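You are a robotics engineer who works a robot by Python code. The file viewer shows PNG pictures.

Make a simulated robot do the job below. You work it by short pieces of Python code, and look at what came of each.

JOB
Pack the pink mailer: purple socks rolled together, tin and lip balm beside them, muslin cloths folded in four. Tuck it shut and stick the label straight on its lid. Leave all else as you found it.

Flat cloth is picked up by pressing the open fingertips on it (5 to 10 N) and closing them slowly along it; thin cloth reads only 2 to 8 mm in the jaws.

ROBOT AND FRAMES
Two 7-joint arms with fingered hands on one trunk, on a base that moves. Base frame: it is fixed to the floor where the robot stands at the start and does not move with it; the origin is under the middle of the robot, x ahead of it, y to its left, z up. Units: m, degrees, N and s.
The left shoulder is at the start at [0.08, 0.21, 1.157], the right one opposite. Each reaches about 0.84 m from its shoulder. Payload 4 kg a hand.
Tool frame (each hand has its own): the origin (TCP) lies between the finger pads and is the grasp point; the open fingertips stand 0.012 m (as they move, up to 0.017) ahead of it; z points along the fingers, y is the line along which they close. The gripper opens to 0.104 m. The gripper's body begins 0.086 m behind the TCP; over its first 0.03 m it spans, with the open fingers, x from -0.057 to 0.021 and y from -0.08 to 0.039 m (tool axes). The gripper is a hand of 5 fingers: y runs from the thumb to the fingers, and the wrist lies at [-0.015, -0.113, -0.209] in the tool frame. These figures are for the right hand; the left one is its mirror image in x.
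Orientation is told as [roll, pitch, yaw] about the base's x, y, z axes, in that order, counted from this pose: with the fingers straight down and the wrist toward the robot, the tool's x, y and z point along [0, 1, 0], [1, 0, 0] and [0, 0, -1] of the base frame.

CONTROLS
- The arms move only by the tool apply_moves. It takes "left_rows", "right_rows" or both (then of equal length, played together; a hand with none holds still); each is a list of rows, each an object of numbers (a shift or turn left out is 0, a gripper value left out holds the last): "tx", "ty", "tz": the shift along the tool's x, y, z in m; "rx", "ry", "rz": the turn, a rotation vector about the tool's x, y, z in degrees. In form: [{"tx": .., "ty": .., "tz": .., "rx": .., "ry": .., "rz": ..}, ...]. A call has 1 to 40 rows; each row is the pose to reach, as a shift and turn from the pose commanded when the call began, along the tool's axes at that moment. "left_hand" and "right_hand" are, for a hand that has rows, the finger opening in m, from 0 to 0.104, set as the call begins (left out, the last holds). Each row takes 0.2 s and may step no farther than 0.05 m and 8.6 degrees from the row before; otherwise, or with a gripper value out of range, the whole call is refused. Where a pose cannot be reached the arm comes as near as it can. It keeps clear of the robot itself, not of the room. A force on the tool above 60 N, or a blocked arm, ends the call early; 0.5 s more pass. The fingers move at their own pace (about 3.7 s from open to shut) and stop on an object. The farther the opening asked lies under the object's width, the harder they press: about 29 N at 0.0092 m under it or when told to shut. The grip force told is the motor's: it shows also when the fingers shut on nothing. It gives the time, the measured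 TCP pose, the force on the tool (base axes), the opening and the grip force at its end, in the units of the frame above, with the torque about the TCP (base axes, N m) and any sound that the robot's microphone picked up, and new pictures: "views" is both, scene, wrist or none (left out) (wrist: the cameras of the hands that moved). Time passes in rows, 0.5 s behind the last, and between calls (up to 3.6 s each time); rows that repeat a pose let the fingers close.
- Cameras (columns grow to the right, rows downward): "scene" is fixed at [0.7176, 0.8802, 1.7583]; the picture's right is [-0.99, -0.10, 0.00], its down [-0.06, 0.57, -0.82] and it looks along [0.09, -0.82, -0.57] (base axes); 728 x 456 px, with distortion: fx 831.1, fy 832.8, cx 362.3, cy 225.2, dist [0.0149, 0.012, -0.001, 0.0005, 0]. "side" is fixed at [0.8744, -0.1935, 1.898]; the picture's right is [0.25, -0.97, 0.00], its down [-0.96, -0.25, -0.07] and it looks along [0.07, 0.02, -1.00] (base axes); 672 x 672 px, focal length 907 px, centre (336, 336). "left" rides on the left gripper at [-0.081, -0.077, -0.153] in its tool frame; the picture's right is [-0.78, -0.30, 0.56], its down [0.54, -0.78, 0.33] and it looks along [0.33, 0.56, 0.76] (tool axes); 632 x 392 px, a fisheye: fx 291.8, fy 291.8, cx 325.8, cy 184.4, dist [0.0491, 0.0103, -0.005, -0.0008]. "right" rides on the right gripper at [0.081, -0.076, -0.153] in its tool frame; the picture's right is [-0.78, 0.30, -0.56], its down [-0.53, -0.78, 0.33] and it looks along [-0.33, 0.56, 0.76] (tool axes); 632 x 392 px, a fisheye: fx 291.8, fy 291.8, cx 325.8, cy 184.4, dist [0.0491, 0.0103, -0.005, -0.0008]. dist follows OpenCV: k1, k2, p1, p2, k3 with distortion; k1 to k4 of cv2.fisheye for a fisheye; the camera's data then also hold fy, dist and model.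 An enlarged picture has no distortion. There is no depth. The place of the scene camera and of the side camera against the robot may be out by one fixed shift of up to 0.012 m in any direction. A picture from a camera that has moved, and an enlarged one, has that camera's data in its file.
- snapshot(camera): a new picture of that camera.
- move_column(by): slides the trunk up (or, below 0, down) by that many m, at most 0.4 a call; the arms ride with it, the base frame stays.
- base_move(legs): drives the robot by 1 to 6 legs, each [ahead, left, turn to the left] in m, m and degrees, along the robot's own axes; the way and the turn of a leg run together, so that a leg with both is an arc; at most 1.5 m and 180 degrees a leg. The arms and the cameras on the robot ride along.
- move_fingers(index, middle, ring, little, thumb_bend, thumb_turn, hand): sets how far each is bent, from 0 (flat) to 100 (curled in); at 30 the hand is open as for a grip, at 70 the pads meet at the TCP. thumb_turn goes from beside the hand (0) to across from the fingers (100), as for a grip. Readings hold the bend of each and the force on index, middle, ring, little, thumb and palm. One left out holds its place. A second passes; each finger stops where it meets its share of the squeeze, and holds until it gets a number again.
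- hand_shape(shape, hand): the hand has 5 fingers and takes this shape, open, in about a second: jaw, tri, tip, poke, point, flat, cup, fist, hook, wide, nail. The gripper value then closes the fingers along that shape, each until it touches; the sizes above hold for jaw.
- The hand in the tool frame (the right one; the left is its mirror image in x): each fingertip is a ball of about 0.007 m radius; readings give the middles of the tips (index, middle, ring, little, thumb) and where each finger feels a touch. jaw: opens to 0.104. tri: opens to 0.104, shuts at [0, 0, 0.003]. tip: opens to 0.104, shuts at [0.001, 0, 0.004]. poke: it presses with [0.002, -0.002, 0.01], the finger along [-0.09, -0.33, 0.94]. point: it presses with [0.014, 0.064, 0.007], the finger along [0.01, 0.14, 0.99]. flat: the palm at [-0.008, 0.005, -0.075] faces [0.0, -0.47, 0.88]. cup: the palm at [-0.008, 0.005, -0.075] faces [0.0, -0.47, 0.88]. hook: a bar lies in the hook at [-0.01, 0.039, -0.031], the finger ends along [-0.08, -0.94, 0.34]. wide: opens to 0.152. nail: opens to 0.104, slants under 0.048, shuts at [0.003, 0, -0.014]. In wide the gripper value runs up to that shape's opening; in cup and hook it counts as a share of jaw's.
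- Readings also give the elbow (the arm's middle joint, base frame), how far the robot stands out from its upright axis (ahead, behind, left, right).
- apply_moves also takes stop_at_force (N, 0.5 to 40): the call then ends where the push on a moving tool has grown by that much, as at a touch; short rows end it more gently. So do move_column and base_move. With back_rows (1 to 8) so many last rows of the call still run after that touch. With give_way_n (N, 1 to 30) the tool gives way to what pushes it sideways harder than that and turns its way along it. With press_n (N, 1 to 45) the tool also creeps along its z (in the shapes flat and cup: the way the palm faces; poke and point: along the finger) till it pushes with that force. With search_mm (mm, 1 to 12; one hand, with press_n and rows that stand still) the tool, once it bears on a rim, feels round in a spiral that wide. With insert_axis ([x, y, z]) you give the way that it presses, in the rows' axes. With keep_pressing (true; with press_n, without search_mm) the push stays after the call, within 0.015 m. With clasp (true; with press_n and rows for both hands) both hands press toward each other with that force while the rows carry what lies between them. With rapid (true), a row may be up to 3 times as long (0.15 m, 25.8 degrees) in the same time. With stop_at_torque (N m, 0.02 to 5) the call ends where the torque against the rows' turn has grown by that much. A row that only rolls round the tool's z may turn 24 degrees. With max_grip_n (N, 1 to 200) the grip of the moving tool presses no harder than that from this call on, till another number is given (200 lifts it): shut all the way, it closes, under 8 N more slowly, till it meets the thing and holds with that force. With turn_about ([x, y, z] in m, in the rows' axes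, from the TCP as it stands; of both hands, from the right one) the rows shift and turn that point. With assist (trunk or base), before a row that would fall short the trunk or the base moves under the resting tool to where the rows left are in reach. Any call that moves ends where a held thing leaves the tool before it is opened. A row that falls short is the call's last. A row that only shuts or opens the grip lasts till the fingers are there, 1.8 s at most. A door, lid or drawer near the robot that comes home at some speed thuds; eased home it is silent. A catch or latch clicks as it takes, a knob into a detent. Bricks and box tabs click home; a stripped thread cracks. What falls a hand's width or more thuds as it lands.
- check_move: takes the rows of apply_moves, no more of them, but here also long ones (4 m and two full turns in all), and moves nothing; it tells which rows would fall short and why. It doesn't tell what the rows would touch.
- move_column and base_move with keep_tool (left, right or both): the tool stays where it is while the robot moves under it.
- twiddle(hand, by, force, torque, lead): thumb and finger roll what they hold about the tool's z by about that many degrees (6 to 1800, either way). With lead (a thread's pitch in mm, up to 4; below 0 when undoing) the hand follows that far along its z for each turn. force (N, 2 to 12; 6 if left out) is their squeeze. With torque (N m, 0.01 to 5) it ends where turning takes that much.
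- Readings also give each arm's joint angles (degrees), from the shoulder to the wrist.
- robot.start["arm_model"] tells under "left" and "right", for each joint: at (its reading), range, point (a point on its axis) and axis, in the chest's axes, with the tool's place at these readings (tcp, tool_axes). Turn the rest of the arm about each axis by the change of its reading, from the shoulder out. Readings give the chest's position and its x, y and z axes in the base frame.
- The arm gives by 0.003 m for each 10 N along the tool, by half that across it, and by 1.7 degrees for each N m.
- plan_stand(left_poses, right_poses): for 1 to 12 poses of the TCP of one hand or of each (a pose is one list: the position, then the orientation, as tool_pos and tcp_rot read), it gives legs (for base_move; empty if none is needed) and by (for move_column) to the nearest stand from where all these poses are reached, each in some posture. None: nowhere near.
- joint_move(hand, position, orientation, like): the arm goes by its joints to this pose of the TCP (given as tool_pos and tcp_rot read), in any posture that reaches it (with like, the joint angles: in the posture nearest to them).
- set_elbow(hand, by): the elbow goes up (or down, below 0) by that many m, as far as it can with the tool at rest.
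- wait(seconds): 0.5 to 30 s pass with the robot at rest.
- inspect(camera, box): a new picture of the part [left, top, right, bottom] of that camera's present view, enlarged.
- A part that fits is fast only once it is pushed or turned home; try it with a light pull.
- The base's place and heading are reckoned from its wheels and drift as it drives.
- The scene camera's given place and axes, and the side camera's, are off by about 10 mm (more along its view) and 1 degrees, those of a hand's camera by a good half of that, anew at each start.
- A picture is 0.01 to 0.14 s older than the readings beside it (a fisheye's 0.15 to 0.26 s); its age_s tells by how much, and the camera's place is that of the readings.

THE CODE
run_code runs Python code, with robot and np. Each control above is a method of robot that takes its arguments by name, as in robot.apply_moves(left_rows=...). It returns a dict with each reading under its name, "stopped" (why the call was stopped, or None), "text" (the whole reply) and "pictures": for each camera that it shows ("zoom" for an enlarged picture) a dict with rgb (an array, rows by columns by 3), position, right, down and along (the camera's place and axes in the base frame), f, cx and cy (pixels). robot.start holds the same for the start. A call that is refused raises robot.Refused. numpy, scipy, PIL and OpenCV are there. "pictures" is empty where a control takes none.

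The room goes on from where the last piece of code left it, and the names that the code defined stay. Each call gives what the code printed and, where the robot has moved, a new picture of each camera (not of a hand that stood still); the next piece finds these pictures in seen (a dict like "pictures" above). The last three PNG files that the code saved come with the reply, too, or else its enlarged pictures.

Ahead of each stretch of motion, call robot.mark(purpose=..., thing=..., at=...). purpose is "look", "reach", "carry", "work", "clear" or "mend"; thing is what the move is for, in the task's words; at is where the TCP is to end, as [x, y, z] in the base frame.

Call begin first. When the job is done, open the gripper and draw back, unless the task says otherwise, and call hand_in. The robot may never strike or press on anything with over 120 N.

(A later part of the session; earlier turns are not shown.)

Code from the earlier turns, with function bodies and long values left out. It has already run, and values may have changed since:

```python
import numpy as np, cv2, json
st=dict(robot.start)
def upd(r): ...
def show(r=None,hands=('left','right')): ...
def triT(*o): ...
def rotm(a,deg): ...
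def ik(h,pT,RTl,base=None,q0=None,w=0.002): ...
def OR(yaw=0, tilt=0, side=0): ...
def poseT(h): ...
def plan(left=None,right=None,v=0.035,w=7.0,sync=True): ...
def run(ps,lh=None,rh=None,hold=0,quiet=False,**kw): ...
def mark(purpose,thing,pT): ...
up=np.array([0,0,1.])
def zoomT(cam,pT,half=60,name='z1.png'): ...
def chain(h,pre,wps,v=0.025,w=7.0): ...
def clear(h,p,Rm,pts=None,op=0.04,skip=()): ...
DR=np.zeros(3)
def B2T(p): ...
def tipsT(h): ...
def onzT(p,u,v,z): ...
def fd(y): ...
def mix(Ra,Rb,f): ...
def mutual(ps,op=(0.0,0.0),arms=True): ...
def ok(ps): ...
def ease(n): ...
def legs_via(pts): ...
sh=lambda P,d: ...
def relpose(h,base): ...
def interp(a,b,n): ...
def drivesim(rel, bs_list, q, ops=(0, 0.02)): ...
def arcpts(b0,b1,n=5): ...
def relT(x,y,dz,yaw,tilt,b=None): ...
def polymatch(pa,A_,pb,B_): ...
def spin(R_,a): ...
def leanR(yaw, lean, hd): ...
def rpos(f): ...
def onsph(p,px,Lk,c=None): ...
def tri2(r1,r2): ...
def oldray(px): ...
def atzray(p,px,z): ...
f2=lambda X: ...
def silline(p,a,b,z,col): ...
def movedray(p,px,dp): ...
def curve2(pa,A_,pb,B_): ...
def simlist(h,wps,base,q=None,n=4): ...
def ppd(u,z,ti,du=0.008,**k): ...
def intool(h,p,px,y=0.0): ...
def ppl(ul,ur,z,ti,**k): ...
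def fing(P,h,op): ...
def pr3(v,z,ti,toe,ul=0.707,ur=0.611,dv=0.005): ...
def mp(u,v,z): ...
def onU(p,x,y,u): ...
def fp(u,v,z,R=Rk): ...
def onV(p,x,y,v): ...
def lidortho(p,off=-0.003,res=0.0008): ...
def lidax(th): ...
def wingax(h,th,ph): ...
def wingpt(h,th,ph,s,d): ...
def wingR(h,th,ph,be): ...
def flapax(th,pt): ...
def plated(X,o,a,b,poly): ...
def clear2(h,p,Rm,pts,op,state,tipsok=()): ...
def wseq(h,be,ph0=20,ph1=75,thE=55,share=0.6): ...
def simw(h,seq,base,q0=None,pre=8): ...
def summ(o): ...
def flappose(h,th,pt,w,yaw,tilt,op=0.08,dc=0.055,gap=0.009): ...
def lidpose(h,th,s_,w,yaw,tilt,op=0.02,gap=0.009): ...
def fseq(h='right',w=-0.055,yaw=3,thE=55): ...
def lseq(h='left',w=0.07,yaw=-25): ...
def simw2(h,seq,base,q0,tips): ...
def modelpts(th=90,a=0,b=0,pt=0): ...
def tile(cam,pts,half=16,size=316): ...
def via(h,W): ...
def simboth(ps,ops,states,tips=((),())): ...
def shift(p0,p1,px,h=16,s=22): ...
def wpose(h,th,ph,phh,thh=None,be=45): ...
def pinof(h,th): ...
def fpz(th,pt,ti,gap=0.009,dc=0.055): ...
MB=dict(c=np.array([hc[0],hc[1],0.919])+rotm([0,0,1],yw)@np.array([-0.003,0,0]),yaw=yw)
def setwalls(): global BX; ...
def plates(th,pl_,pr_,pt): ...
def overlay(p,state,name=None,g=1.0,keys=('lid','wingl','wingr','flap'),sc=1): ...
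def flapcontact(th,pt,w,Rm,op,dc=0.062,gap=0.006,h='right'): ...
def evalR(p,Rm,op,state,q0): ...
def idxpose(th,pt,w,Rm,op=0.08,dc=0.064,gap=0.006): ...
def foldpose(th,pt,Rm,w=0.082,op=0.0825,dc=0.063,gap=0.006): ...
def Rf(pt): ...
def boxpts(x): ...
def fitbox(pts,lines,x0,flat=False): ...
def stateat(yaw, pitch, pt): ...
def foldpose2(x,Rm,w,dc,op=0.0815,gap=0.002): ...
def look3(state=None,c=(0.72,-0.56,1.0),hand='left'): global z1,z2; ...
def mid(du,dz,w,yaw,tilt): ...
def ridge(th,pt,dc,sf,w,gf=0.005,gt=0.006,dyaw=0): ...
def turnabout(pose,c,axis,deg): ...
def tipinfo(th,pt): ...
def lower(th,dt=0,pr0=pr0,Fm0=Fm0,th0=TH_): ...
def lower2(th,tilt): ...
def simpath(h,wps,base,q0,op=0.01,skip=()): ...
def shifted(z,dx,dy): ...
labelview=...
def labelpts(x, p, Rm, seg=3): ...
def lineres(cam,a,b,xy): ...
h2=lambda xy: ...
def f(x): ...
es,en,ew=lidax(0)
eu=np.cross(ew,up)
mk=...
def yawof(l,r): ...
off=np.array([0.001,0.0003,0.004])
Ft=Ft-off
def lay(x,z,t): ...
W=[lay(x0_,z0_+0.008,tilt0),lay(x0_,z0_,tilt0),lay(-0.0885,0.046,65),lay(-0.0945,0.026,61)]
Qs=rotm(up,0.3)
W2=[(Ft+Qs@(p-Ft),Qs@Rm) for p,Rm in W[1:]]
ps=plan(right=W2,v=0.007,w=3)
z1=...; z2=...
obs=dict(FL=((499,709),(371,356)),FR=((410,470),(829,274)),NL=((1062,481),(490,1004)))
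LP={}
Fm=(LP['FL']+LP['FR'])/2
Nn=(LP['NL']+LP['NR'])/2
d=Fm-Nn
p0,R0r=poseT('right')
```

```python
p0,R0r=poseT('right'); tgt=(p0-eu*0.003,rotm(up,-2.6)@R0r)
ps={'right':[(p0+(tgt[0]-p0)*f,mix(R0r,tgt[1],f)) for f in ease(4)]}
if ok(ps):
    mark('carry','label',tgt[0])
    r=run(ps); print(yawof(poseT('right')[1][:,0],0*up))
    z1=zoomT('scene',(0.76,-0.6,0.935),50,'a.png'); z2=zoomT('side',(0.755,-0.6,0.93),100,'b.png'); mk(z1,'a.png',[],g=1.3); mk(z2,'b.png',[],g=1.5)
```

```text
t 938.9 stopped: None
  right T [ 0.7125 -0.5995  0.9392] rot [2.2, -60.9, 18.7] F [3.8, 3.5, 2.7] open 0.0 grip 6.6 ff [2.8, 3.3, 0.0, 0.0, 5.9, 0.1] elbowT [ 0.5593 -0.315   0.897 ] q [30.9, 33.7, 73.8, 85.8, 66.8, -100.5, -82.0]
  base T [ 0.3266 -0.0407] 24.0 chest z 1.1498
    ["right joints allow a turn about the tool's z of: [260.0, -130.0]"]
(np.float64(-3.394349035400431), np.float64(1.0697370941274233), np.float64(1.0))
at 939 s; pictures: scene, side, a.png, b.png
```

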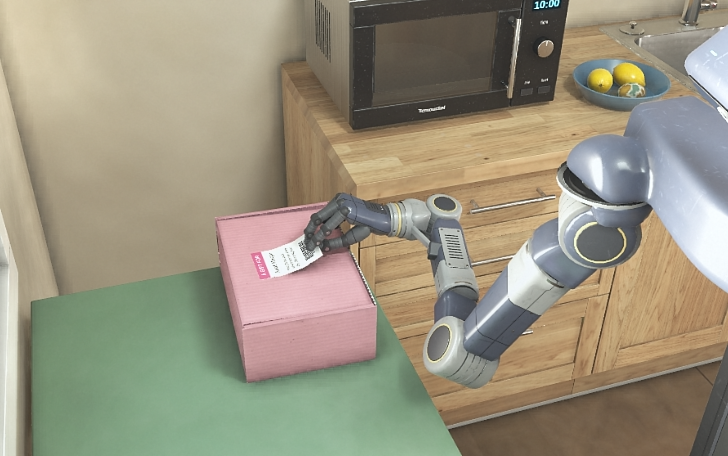

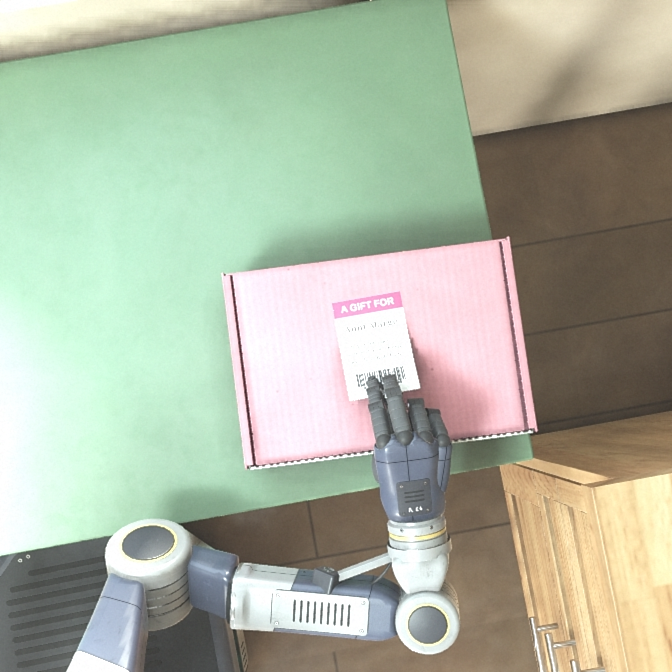

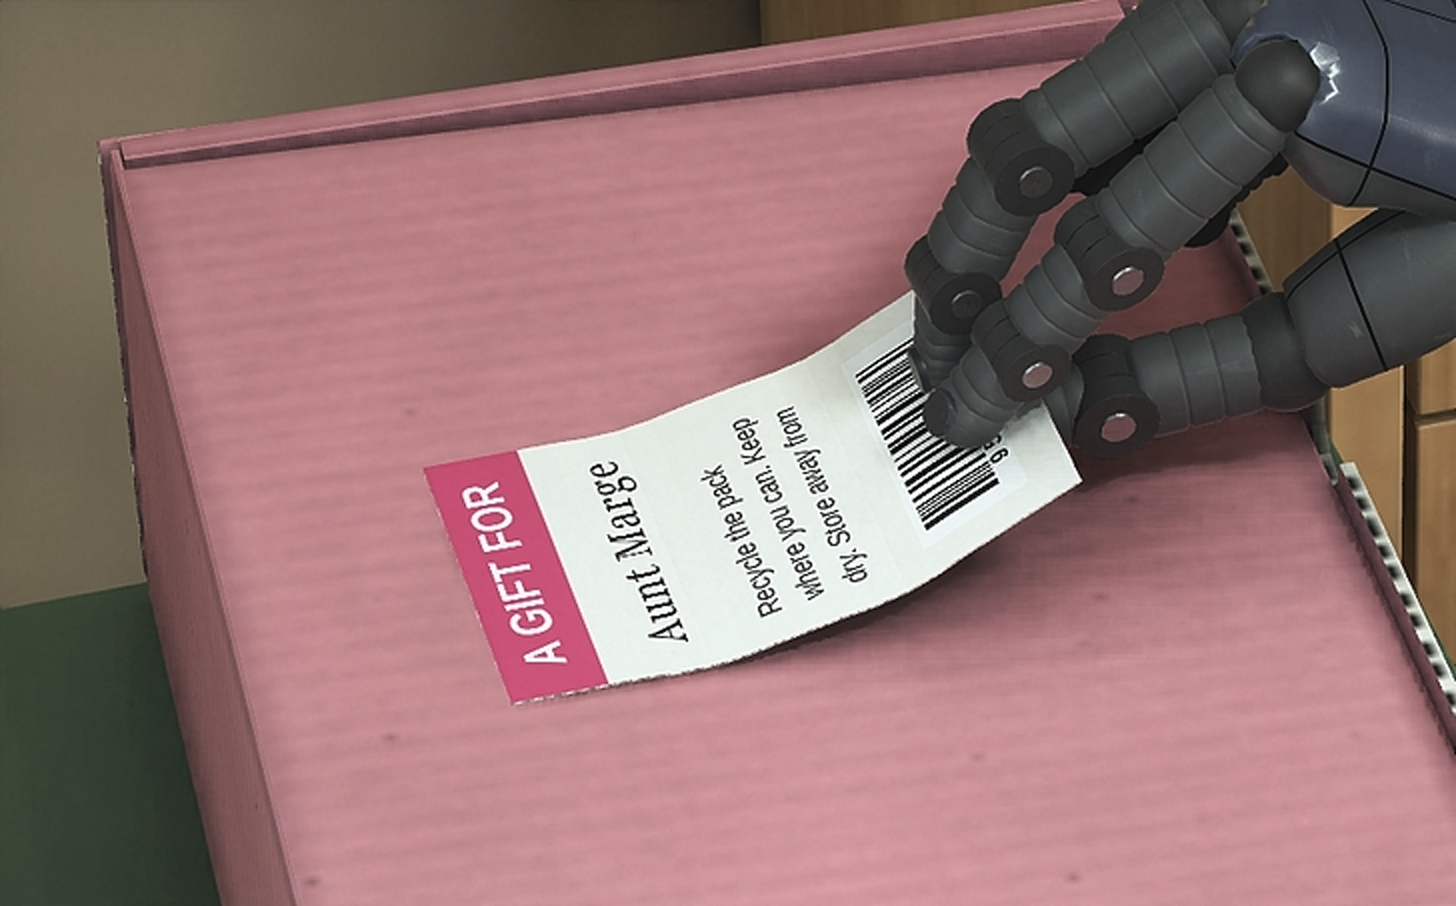

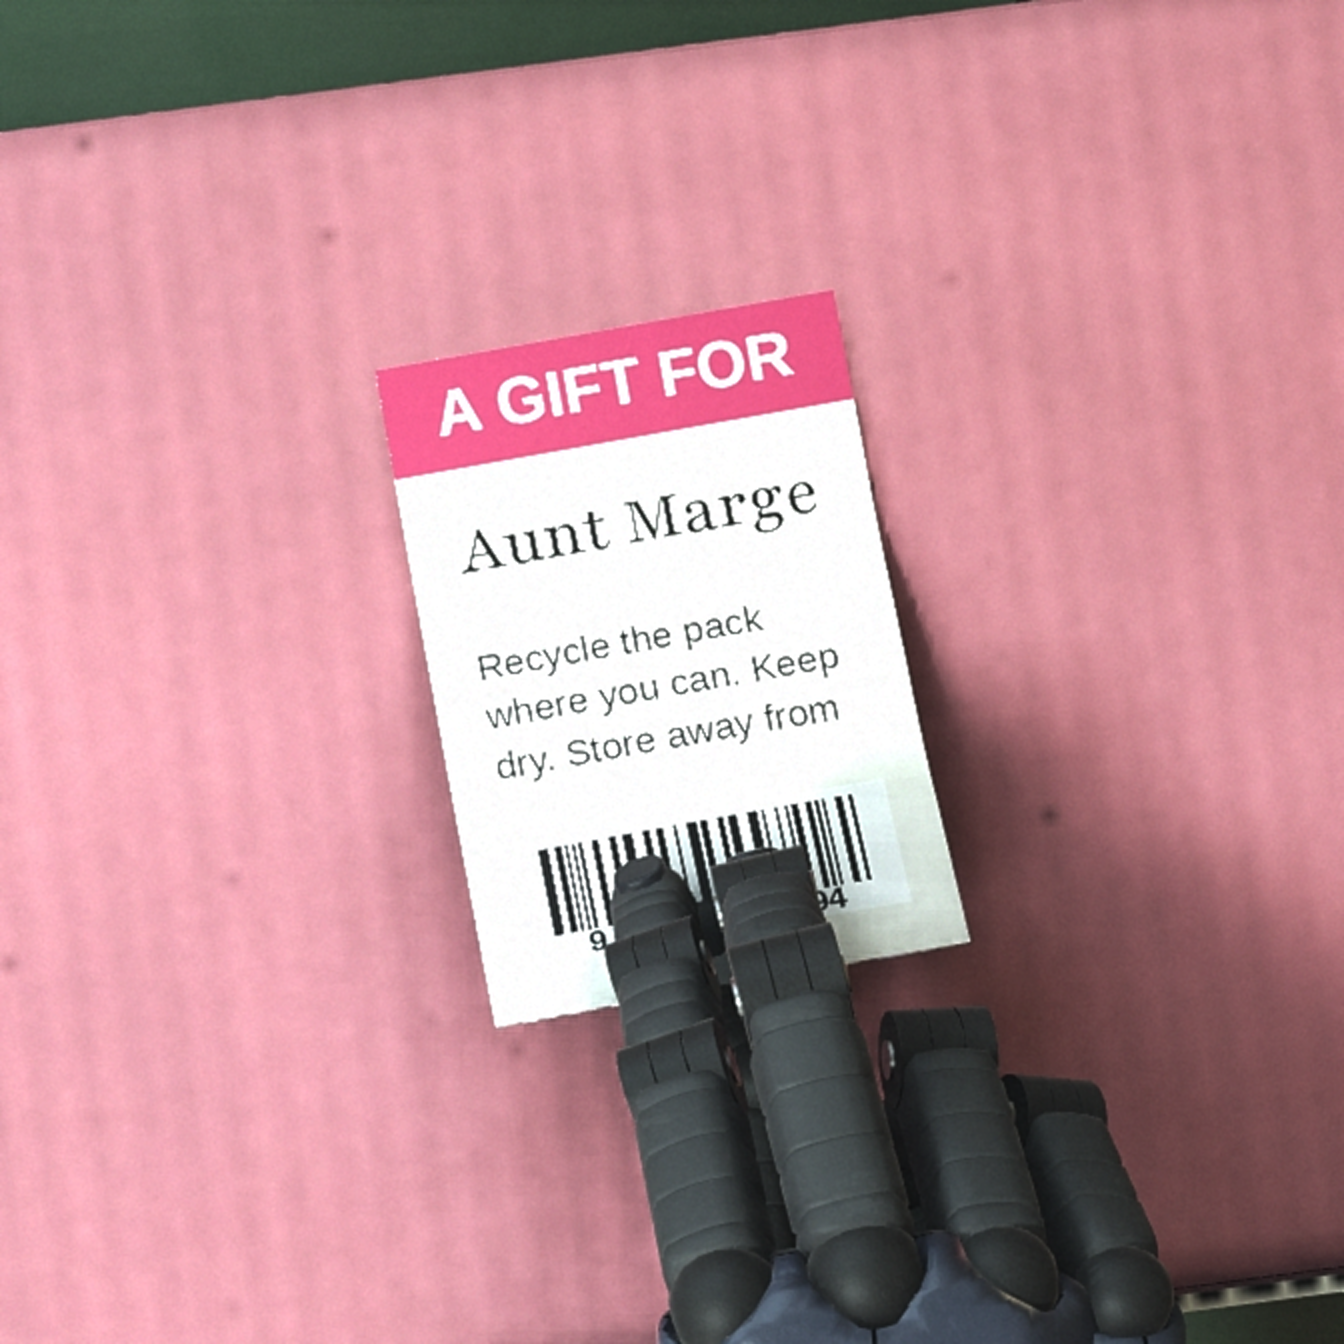

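```python
p0,R0r=poseT('right')
Rp=[(p0+[0,0,0.001],R0r),(p0+[0,0,0.002]-eu*0.002,R0r)]
Rp=chain('right',Rp,[(p0-eu*0.028+[0,0,0.007],rotm(ew,2)@R0r),(p0-eu*0.034+[0,0,0.018],rotm(ew,4)@R0r)],v=0.009,w=4)
ps={'right':Rp}; print(len(Rp))
if ok(ps):
    mark('clear','label',Rp[-1][0])
    r=run(ps,rh=0.016); print(st['right_touch'])
    z1=zoomT('scene',(0.745,-0.6,0.93),55,'a.png'); z2=zoomT('side',(0.755,-0.6,0.93),100,'b.png'); mk(z1,'a.png',[],g=1.3); mk(z2,'b.png',[],g=1.5)
```

```text
8
t 941.3 stopped: None
  right T [ 0.6787 -0.5972  0.9572] rot [2.0, -56.9, 18.7] F [2.4, 2.7, 2.2] open 0.0183 grip 0.1 ff [0.0, 0.0, 0.0, 0.1, 0.3, 0.1] elbowT [ 0.5342 -0.3247  0.887 ] q [38.9, 30.3, 64.7, 91.7, 69.3, -102.1, -73.8]
  base T [ 0.3266 -0.0407] 24.0 chest z 1.1504
    ["right joints allow a turn about the tool's z of: [240.0, -130.0]"]
[None, None, None, None, [-0.0003, -0.012, 0.0018]]
at 941 s; pictures: scene, right, side, a.png, b.png
```

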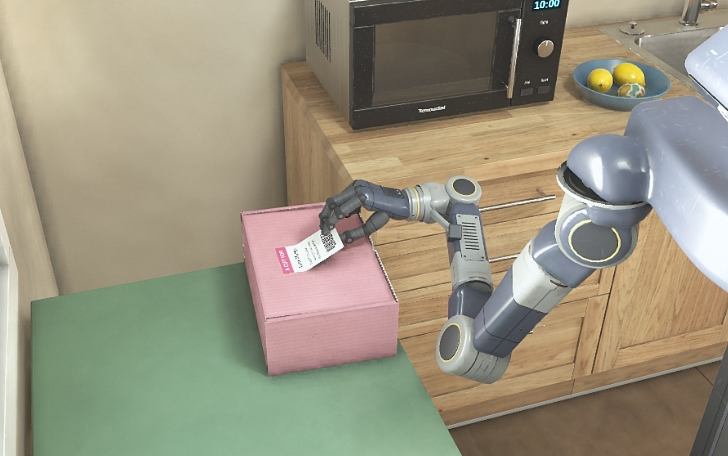

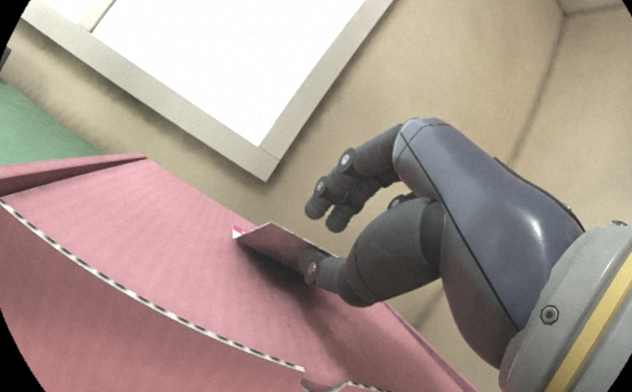

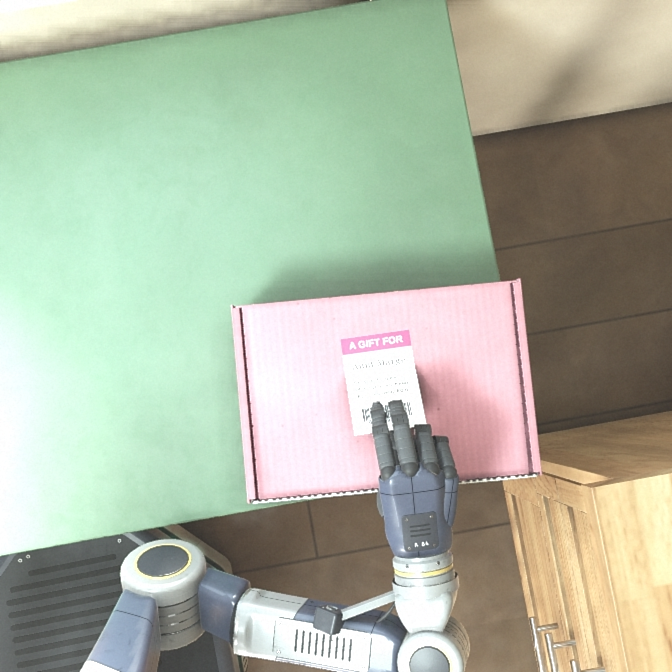

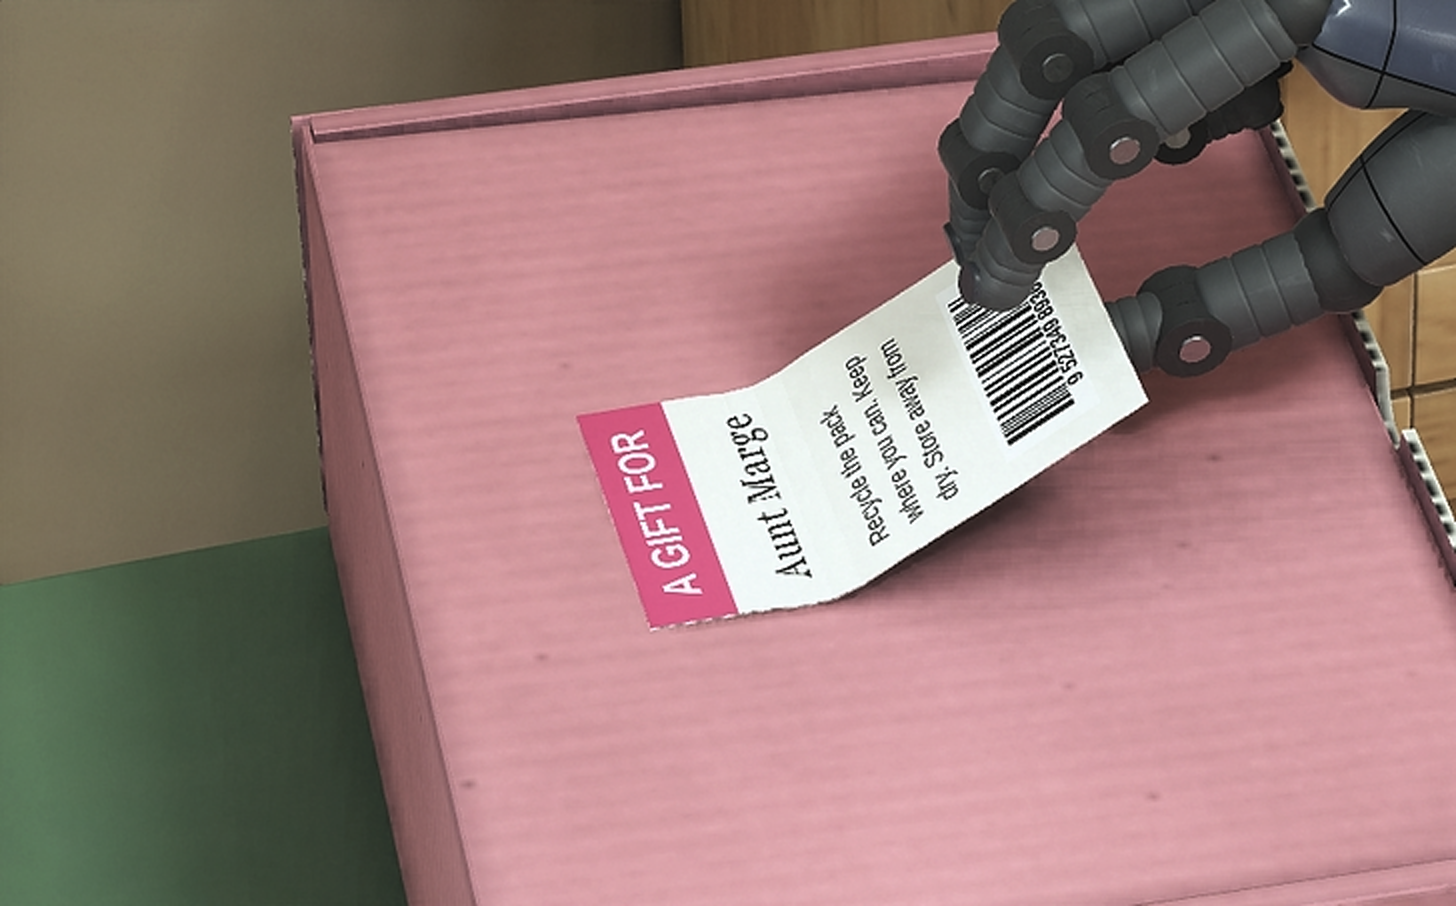

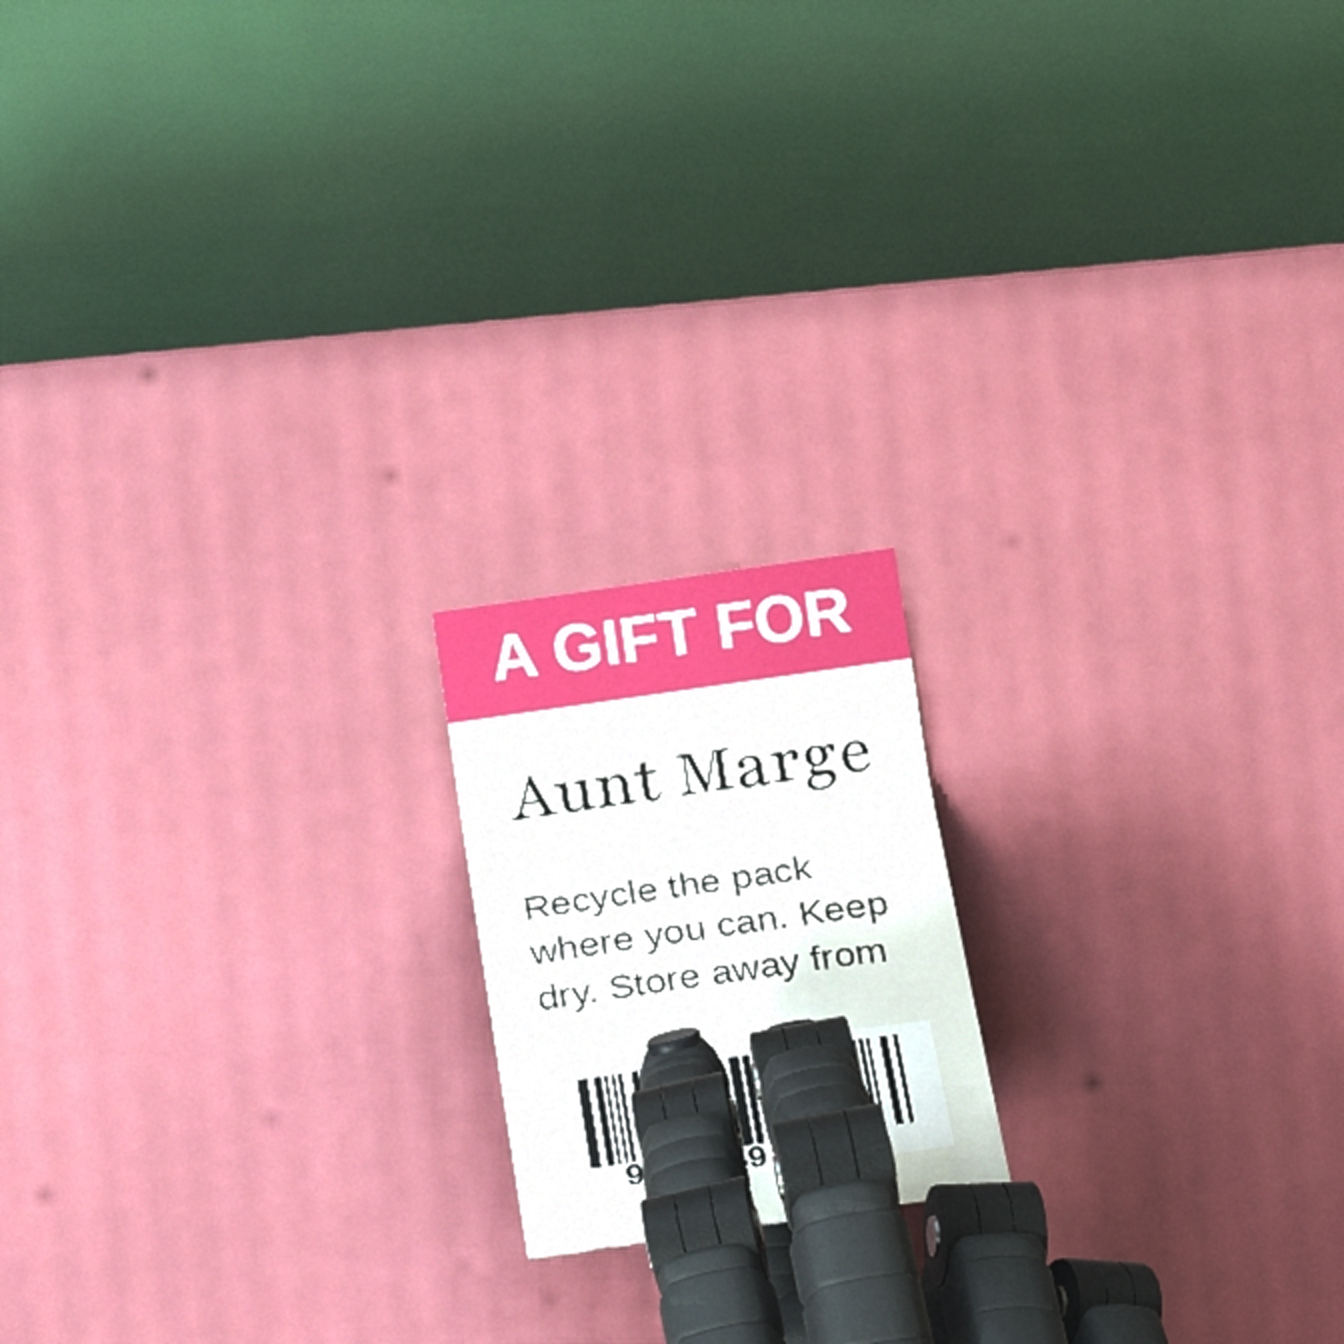

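```python
z3=zoomT('side',(0.72,-0.6,0.92),190,'b.png'); mk(z3,'b.png',[],g=1.5)
obs=dict(FL=((651,631),(434,613)),FR=((576,416),(895,548)),NL=((1148,403),(528,1259)))
LP={}
for k,(a,b) in obs.items():
    LP[k],e=triT((z1,*h2(a)),(z2,*h2(b))); print(k,LP[k].round(4),np.round(e,4))
print('far edge',yawof(LP['FL'],LP['FR']),'hinge',yawof(onzT(z2,*h2((0,366)),0.9187),onzT(z2,*h2((1343,243)),0.9187)))
print(tipsT('right').round(4))
b=st['robot x, y, heading']; b0=(*B2T([b[0],b[1],0])[:2],b[2]-25-DR[2],st['chest position'][2])
for BN2 in [(0.31,-0.10,-22,b0[3]),(0.28,-0.14,-20,b0[3]),(0.29,-0.10,-28,b0[3])]:
    q=np.array(st['right_joint angles'])
    for bb in arcpts(b0,BN2,4): q,e,er,pts=ik('right',*poseT('right'),base=bb,q0=q)
    print(BN2,'right',q.round(0),round(e,4),pts[3].round(2),clear('right',*poseT('right'),pts,0.02))
    pl_,Rl_=relpose('left',BN2); tgt=(np.array([0.755,-0.60,0.925]),OR(-72,25))
    o_=simpath('left',[(pl_,Rl_),(np.array([0.82,-0.1,1.03]),mix(Rl_,tgt[1],0.45)),(np.array([0.79,-0.42,1.01]),mix(Rl_,tgt[1],0.9)),tgt,(np.array([0.79,-0.6,0.925]),tgt[1])],BN2,st['left_joint angles'])
    print('   left from',pl_.round(2),'err %.3f mg %d'%(max(x['e'] for x in o_),min(x['mg'] for x in o_)),'q6',[int(x['q'][5]) for x in o_],min(x['cl'] for x in o_),o_[12]['q'].round(0),o_[12]['el'].round(2))
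```

```text
FL [ 0.7725 -0.5648  0.9181] [0.0001 0.0001]
FR [ 0.7686 -0.6399  0.9187] [0.0001 0.0001]
NL [ 0.6691 -0.559   0.9548] [0.0002 0.0002]
far edge (np.float64(-2.940299613708328), np.float64(-0.41134838541761026), np.float64(0.07521497264012247)) hinge (np.float64(-5.664999149718036), np.float64(0.0), np.float64(0.21861447847228968))
[[ 0.6903 -0.5894  0.9677]
 [ 0.6879 -0.6071  0.9669]
 [ 0.6265 -0.6191  0.9815]
 [ 0.6197 -0.6314  0.9833]
 [ 0.6706 -0.5975  0.9394]]
(0.31, -0.1, -22, 1.1504) right [ -7.  17.  58. 100.  73. -73. -70.] 0.0 [ 0.38 -0.33  0.86] (0.132, 'table', 4)
   left from [0.79 0.1  0.98] err 0.000 mg 10 q6 [-67, -57, -47, -39, -37, -42, -50, -58, -63, -58, -53, -47, -40, -39, -38, -38, -37] (0.033, 'table', 43) [-38.  61.  -7.  41.  16. -40. -11.] [ 0.59 -0.15  0.99]
(0.28, -0.14, -20, 1.1504) right [-14.   9.  55. 105.  74. -60. -68.] 0.0 [ 0.32 -0.35  0.85] (0.132, 'table', 4)
   left from [0.75 0.08 0.98] err 0.000 mg 11 q6 [-67, -55, -43, -34, -35, -41, -51, -60, -66, -61, -56, -50, -44, -43, -43, -42, -41] (0.057, 'table', 43) [-37.  58.  -1.  46.  19. -44. -20.] [ 0.56 -0.17  0.97]
(0.29, -0.1, -28, 1.1504) right [-13.  21.  53.  95.  69. -68. -71.] 0.0 [ 0.36 -0.33  0.87] (0.132, 'table', 4)
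   left from [0.79 0.05 0.98] err 0.000 mg 9 q6 [-67, -55, -43, -36, -37, -44, -54, -62, -67, -62, -57, -51, -44, -43, -43, -42, -41] (0.053, 'table', 43) [-37.  58.  10.  47.   9. -44. -20.] [ 0.56 -0.17  0.97]
at 941 s; pictures: b.png
```

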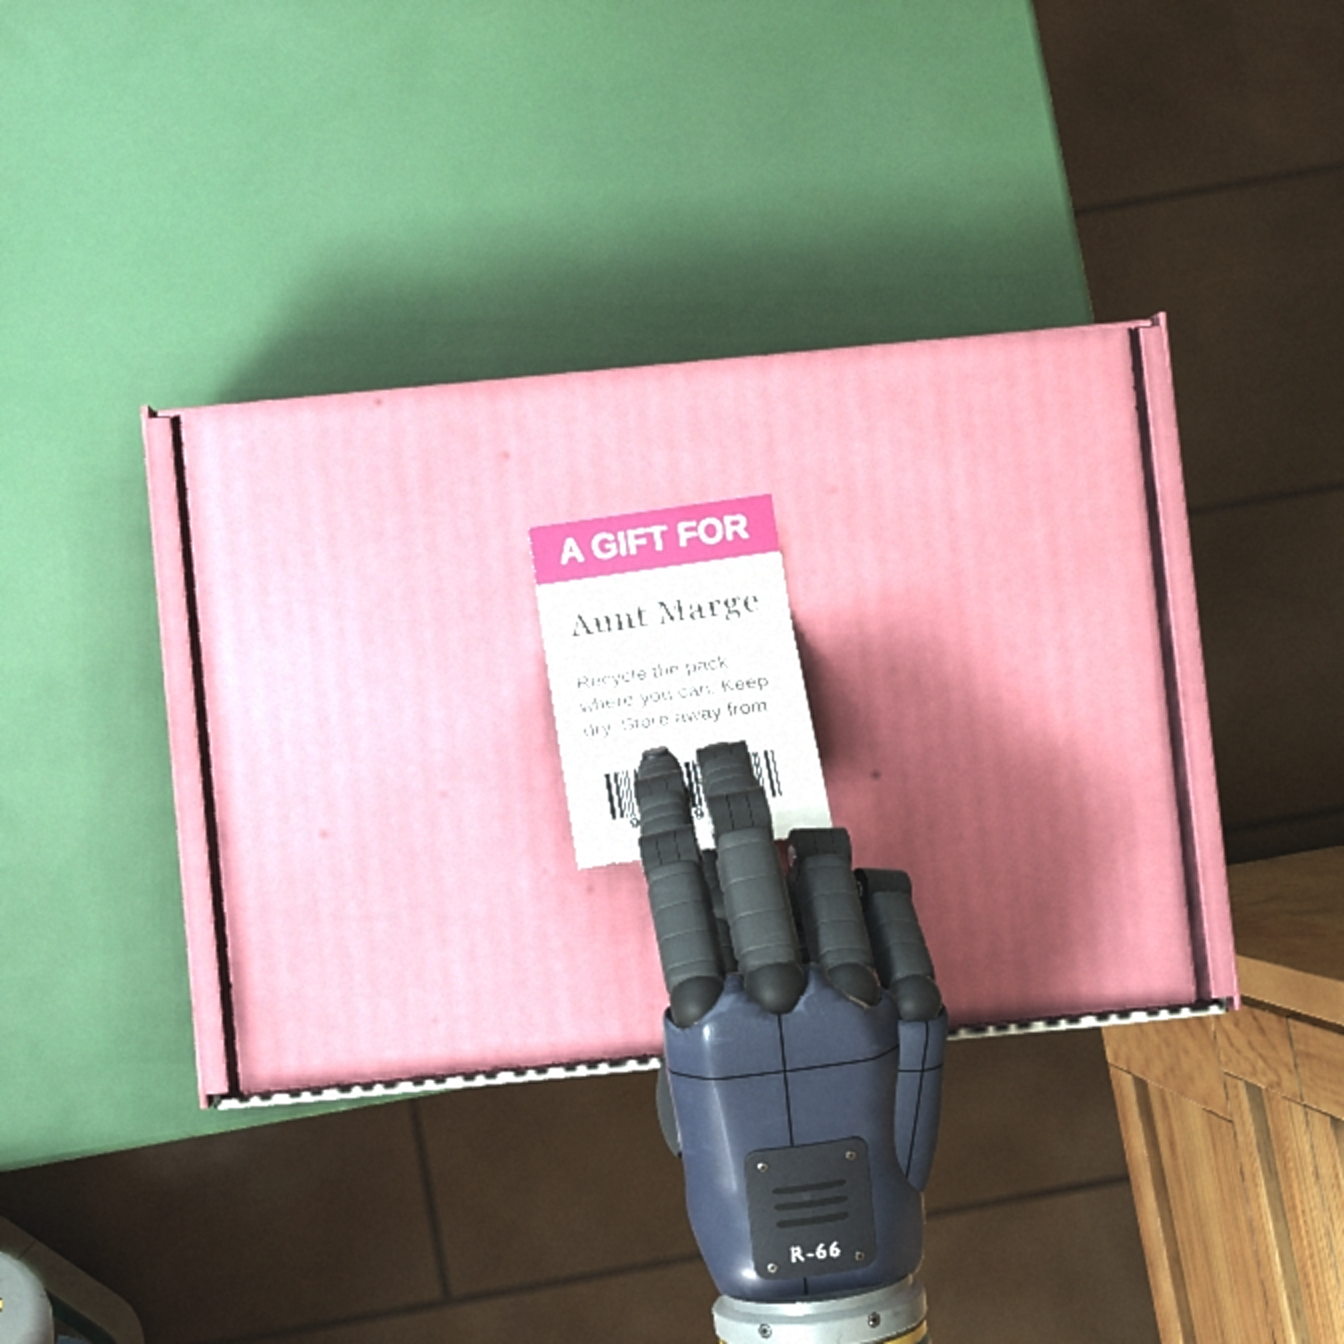

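```python
cs={k:onzT(z3,*h2(v),0.9185) for k,v in dict(BL=(142,407),BR=(1166,313),FR=(1240,1008),FL=(200,1108)).items()}; print({k:v.round(4) for k,v in cs.items()})
MB['yaw']=float(yawof(cs['BL']+cs['FL'],cs['BR']+cs['FR'])[0]); cen=np.mean(list(cs.values()),0); MB['c']=np.r_[(cen+rotm(up,MB['yaw'])@[0.103,0,0])[:2],0.919]; setwalls(); print(MB,cen)
BN2=(0.29,-0.11,-22)
legs=legs_via([(BN2[0],BN2[1],25+BN2[2])]); print(legs)
pr_before=poseT('right')
mark('mend','label stuck to the thumb',[0.755,-0.60,0.925])
r=upd(robot.base_move(legs=legs,keep_tool='right')); show(r)
if r['stopped'] is None:
    r=upd(robot.hand_shape(shape='poke',hand='left')); print(st['left_fingertips'],st['left_bend'])
z1=zoomT('scene',(0.72,-0.6,0.93),70,'a.png'); z2=zoomT('side',(0.72,-0.6,0.93),190,'b.png'); mk(z1,'a.png',tipsT('right'),g=1.3); mk(z2,'b.png',list(tipsT('right'))+list(BX.values()),g=1.5)
```

```text
{'BL': array([ 0.8317, -0.4551,  0.9185]), 'BR': array([ 0.8005, -0.7703,  0.9185]), 'FR': array([ 0.5881, -0.7488,  0.9185]), 'FL': array([ 0.6189, -0.4335,  0.9185])}
{'c': array([ 0.8123, -0.612 ,  0.919 ]), 'yaw': -5.6104854814322795} [ 0.7098 -0.6019  0.9185]
[[-0.02284250414904061, -0.075488765323637, -21.983128647633606]]
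t 945.2 stopped: None
  left T [0.7745 0.0997 0.9797] rot [-71.4, -6.9, 109.2] F [-2.3, 1.9, -2.9] open 0.0308 grip 0.0 ff [0.0, 0.1, 0.0, 0.0, 0.0, 0.1] elbowT [0.3161 0.1097 0.883 ] q [0.0, -23.6, -4.1, 136.5, -68.7, -67.0, 132.5]
  right T [ 0.6805 -0.5942  0.9579] rot [1.8, -57.1, 19.0] F [1.5, -0.6, 1.2] open 0.0148 grip 0.1 ff [0.0, 0.1, 0.0, 0.1, 0.1, 0.0] elbowT [ 0.3634 -0.3296  0.859 ] q [-10.8, 15.7, 58.1, 101.5, 72.8, -68.8, -69.8]
  base T [ 0.2941 -0.1096] 2.5 chest z 1.1502
[[-0.0023, 0.0068, 0.0049], [0.0088, -0.0037, -0.0452], [0.0251, -0.0065, -0.0508], [0.0396, -0.0082, -0.0579], [-0.0124, 0.0011, -0.0375]] [66.0, 92.0, 93.0, 93.0, 100.0, 93.0]
at 947 s; pictures: scene, right, left, side, a.png, b.png
```

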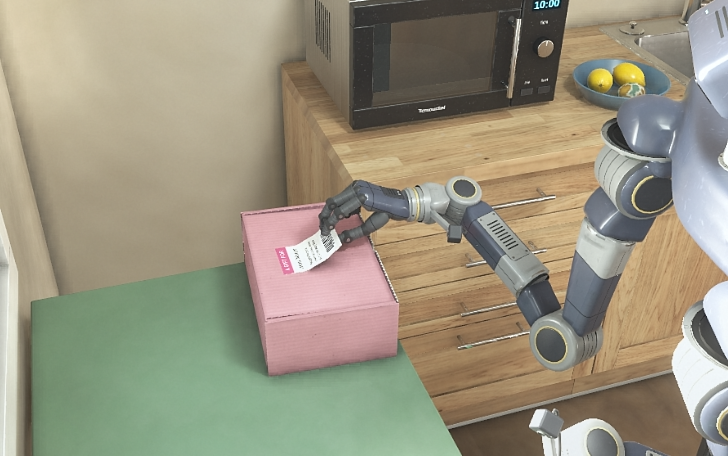

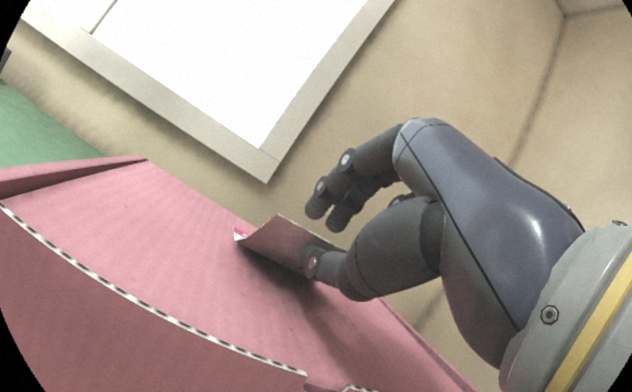

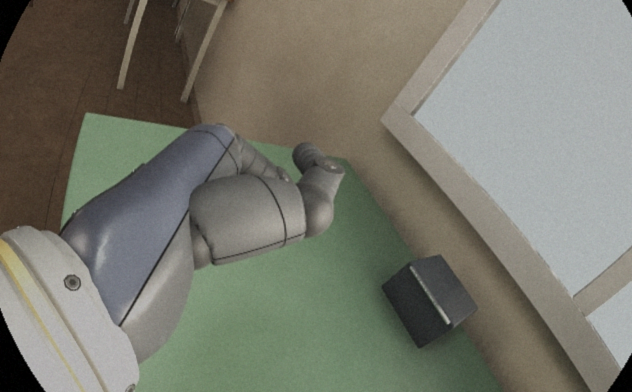

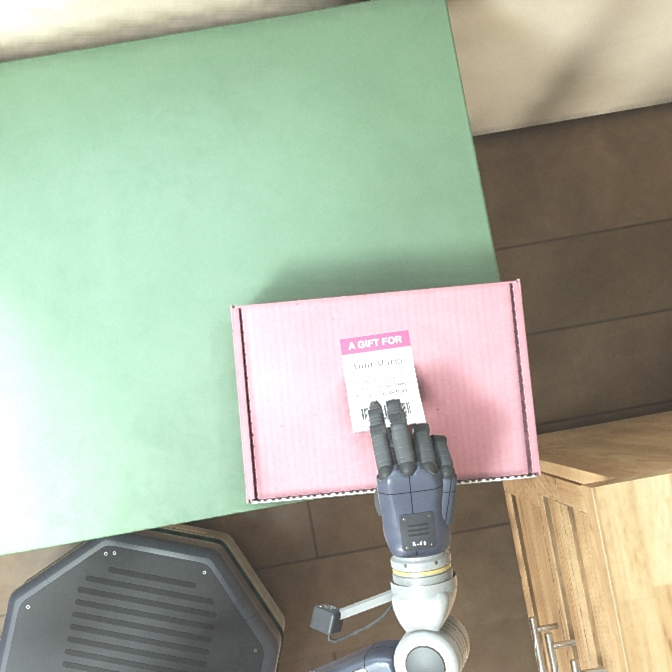

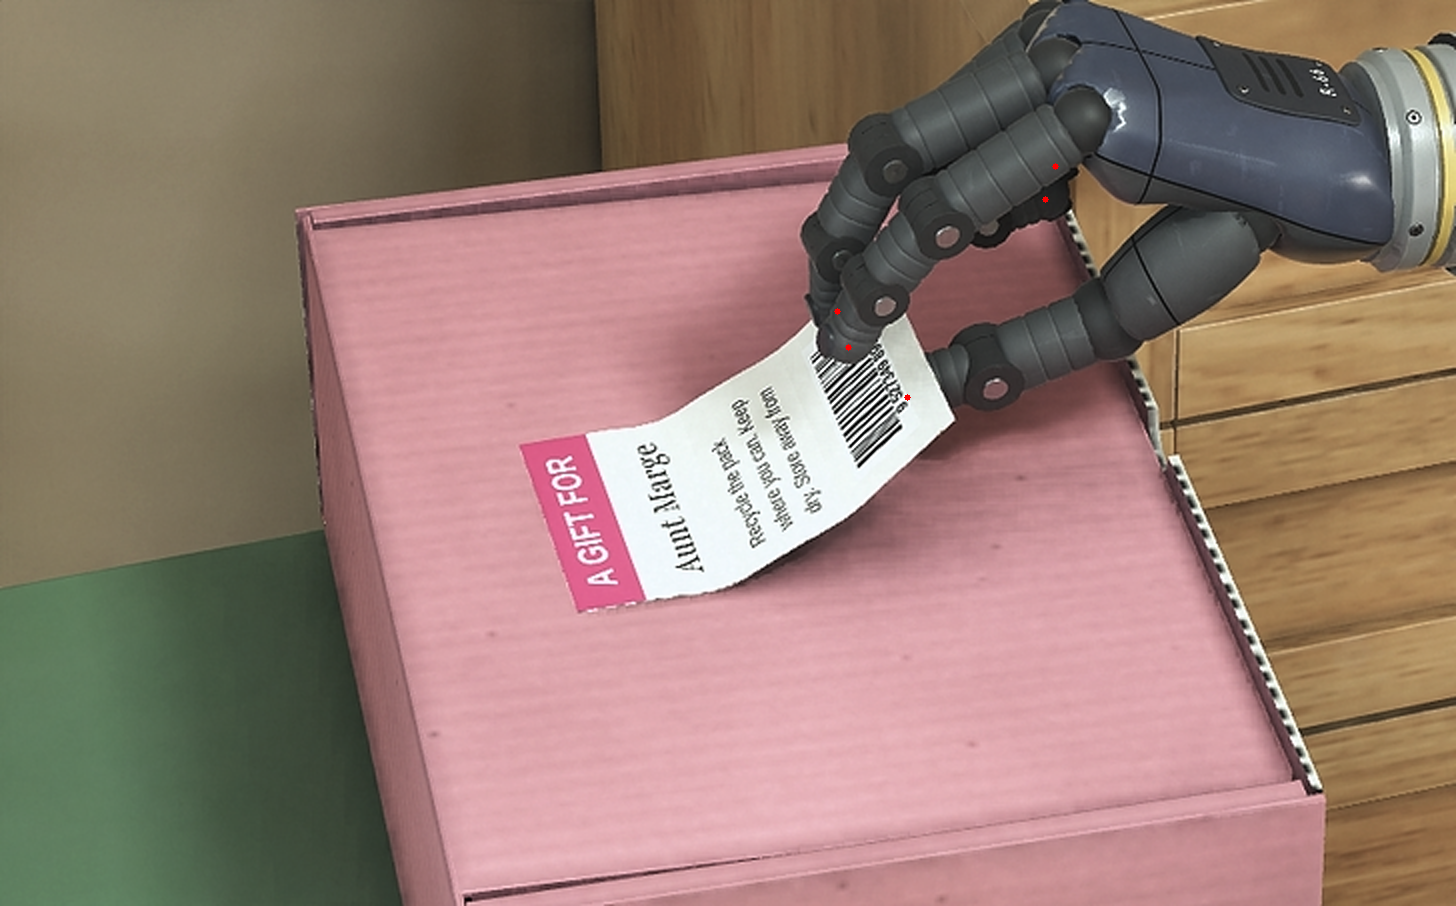

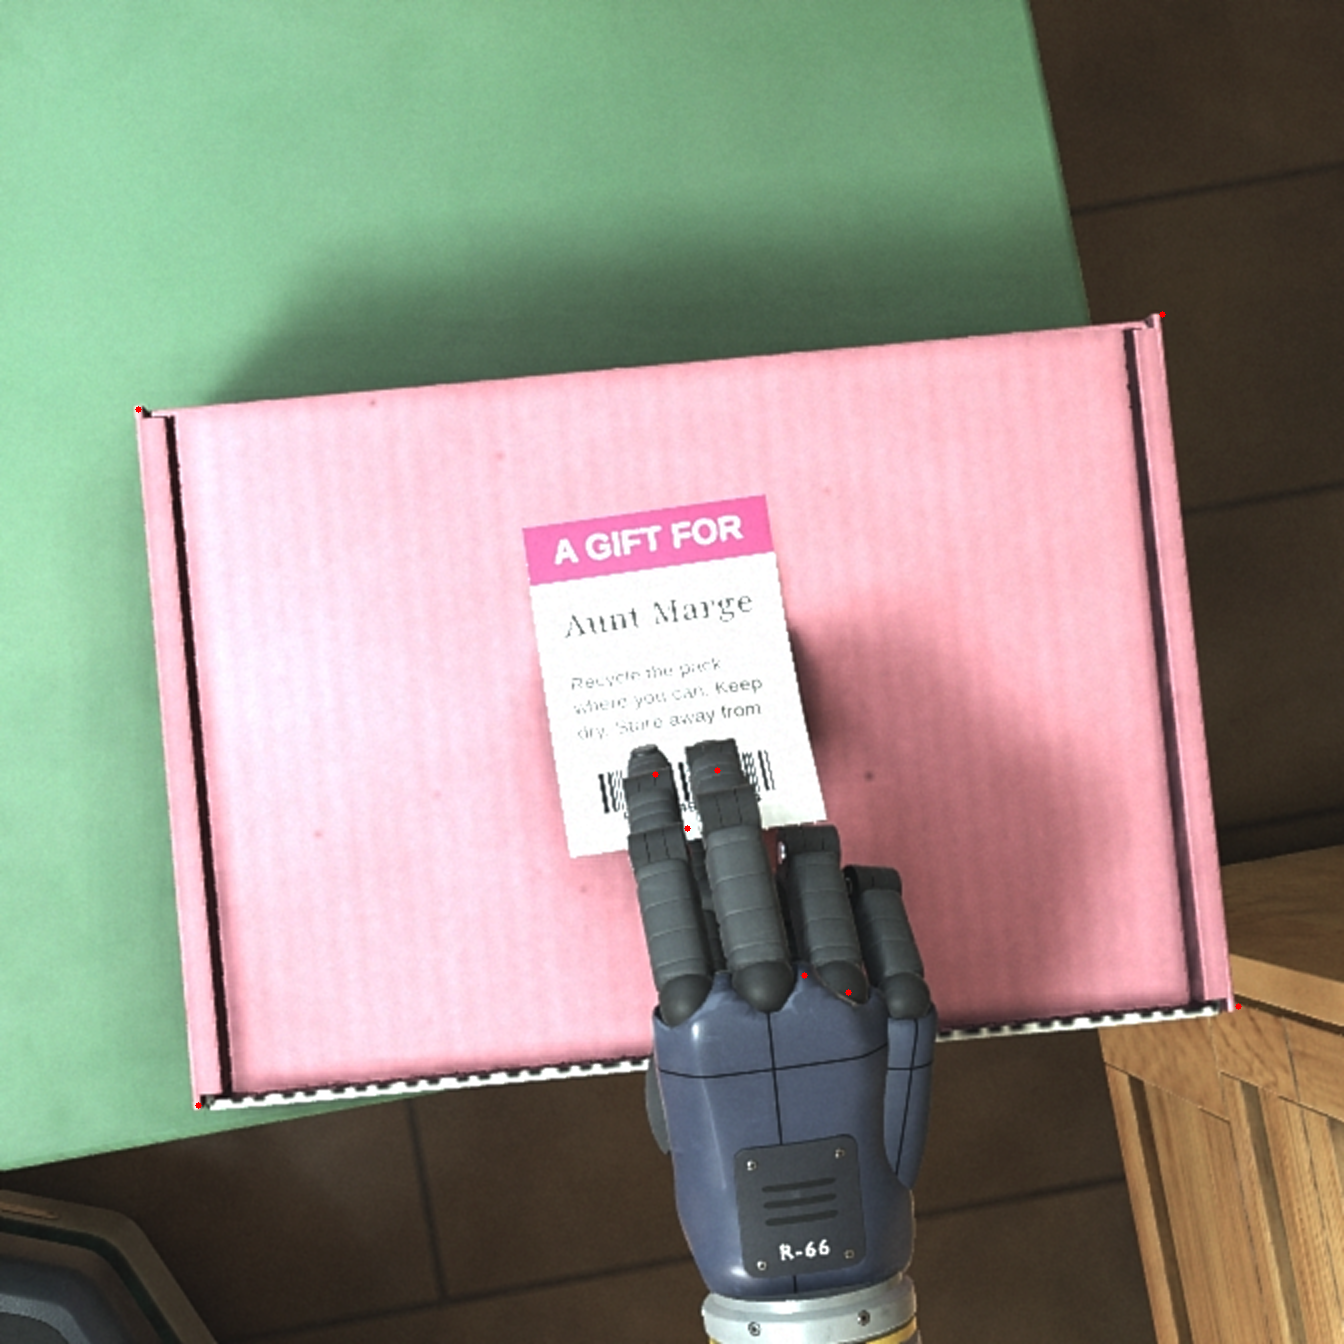

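```python
es,en,ew=lidax(0); eu=np.cross(ew,up); print(st['left_fingertips'][0])
PKt=np.array([-0.0024,0.003,0.004])
def poke(P,yaw=-72,tilt=25): Rm=OR(yaw,tilt); return np.array(P)-Rm@PKt,Rm
pl_,Rl_=poseT('left'); P1=np.array([0.7495,-0.6005,0.922])
A=poke(P1+[0,0,0.022])
W=[(np.array([0.80,-0.1,1.025]),mix(Rl_,A[1],0.45)),(np.array([0.78,-0.42,1.01]),mix(Rl_,A[1],0.9)),poke(P1+[0.003,0.035,0.045]),A]
ps=plan(left=W,v=0.04,w=6.5); m=mutual(ps,(0.0,0.016)); print(len(ps['left']),min(m),m[-1]); simboth(ps,(0.0,0.016),(0,90,90,90))
ps2={'left':interp(A,poke(P1-[0,0,0.006]),5)}; print(min(mutual(ps2,(0.0,0.016))))
if ok(ps) and min(m)[0]>0.015:
    mark('mend','label',P1)
    r=run(ps); print(st['left_fingertips'][0],tipsT('left')[0])
    z1=zoomT('scene',(0.72,-0.6,0.93),70,'a.png'); z2=zoomT('side',(0.73,-0.6,0.93),120,'b.png'); mk(z1,'a.png',tipsT('left')[:1],g=1.3); mk(z2,'b.png',tipsT('left')[:1],g=1.5)
```

```text
[-0.0023, 0.0068, 0.0049]
26 (0.034, 9, 0) (0.034, 9, 0)
left min clear ((0.011, 'lid', 4), 25) margin 10 q6 -65 -35 end q [-39.  61.  -0.  44.  14. -45. -15.]
(0.034, 9, 0)
t 953.1 stopped: None
  left T [ 0.7502 -0.5957  0.9462] rot [-0.1, -24.8, -47.8] F [-2.1, 1.3, 0.9] open 0.0 grip 0.1 ff [0.0, 0.1, 0.0, 0.1, 0.1, 0.1] elbowT [ 0.5637 -0.1626  0.984 ] q [-40.0, 60.4, 1.6, 46.5, 12.8, -46.3, -15.4]
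  base T [ 0.2942 -0.1095] 2.5 chest z 1.1498
    ["left joints allow a turn about the tool's z of: [50.0, -80.0]"]
[-0.0021, -0.0009, 0.0041] [ 0.7485 -0.5972  0.9421]
at 953 s; pictures: scene, left, side, a.png, b.png
```

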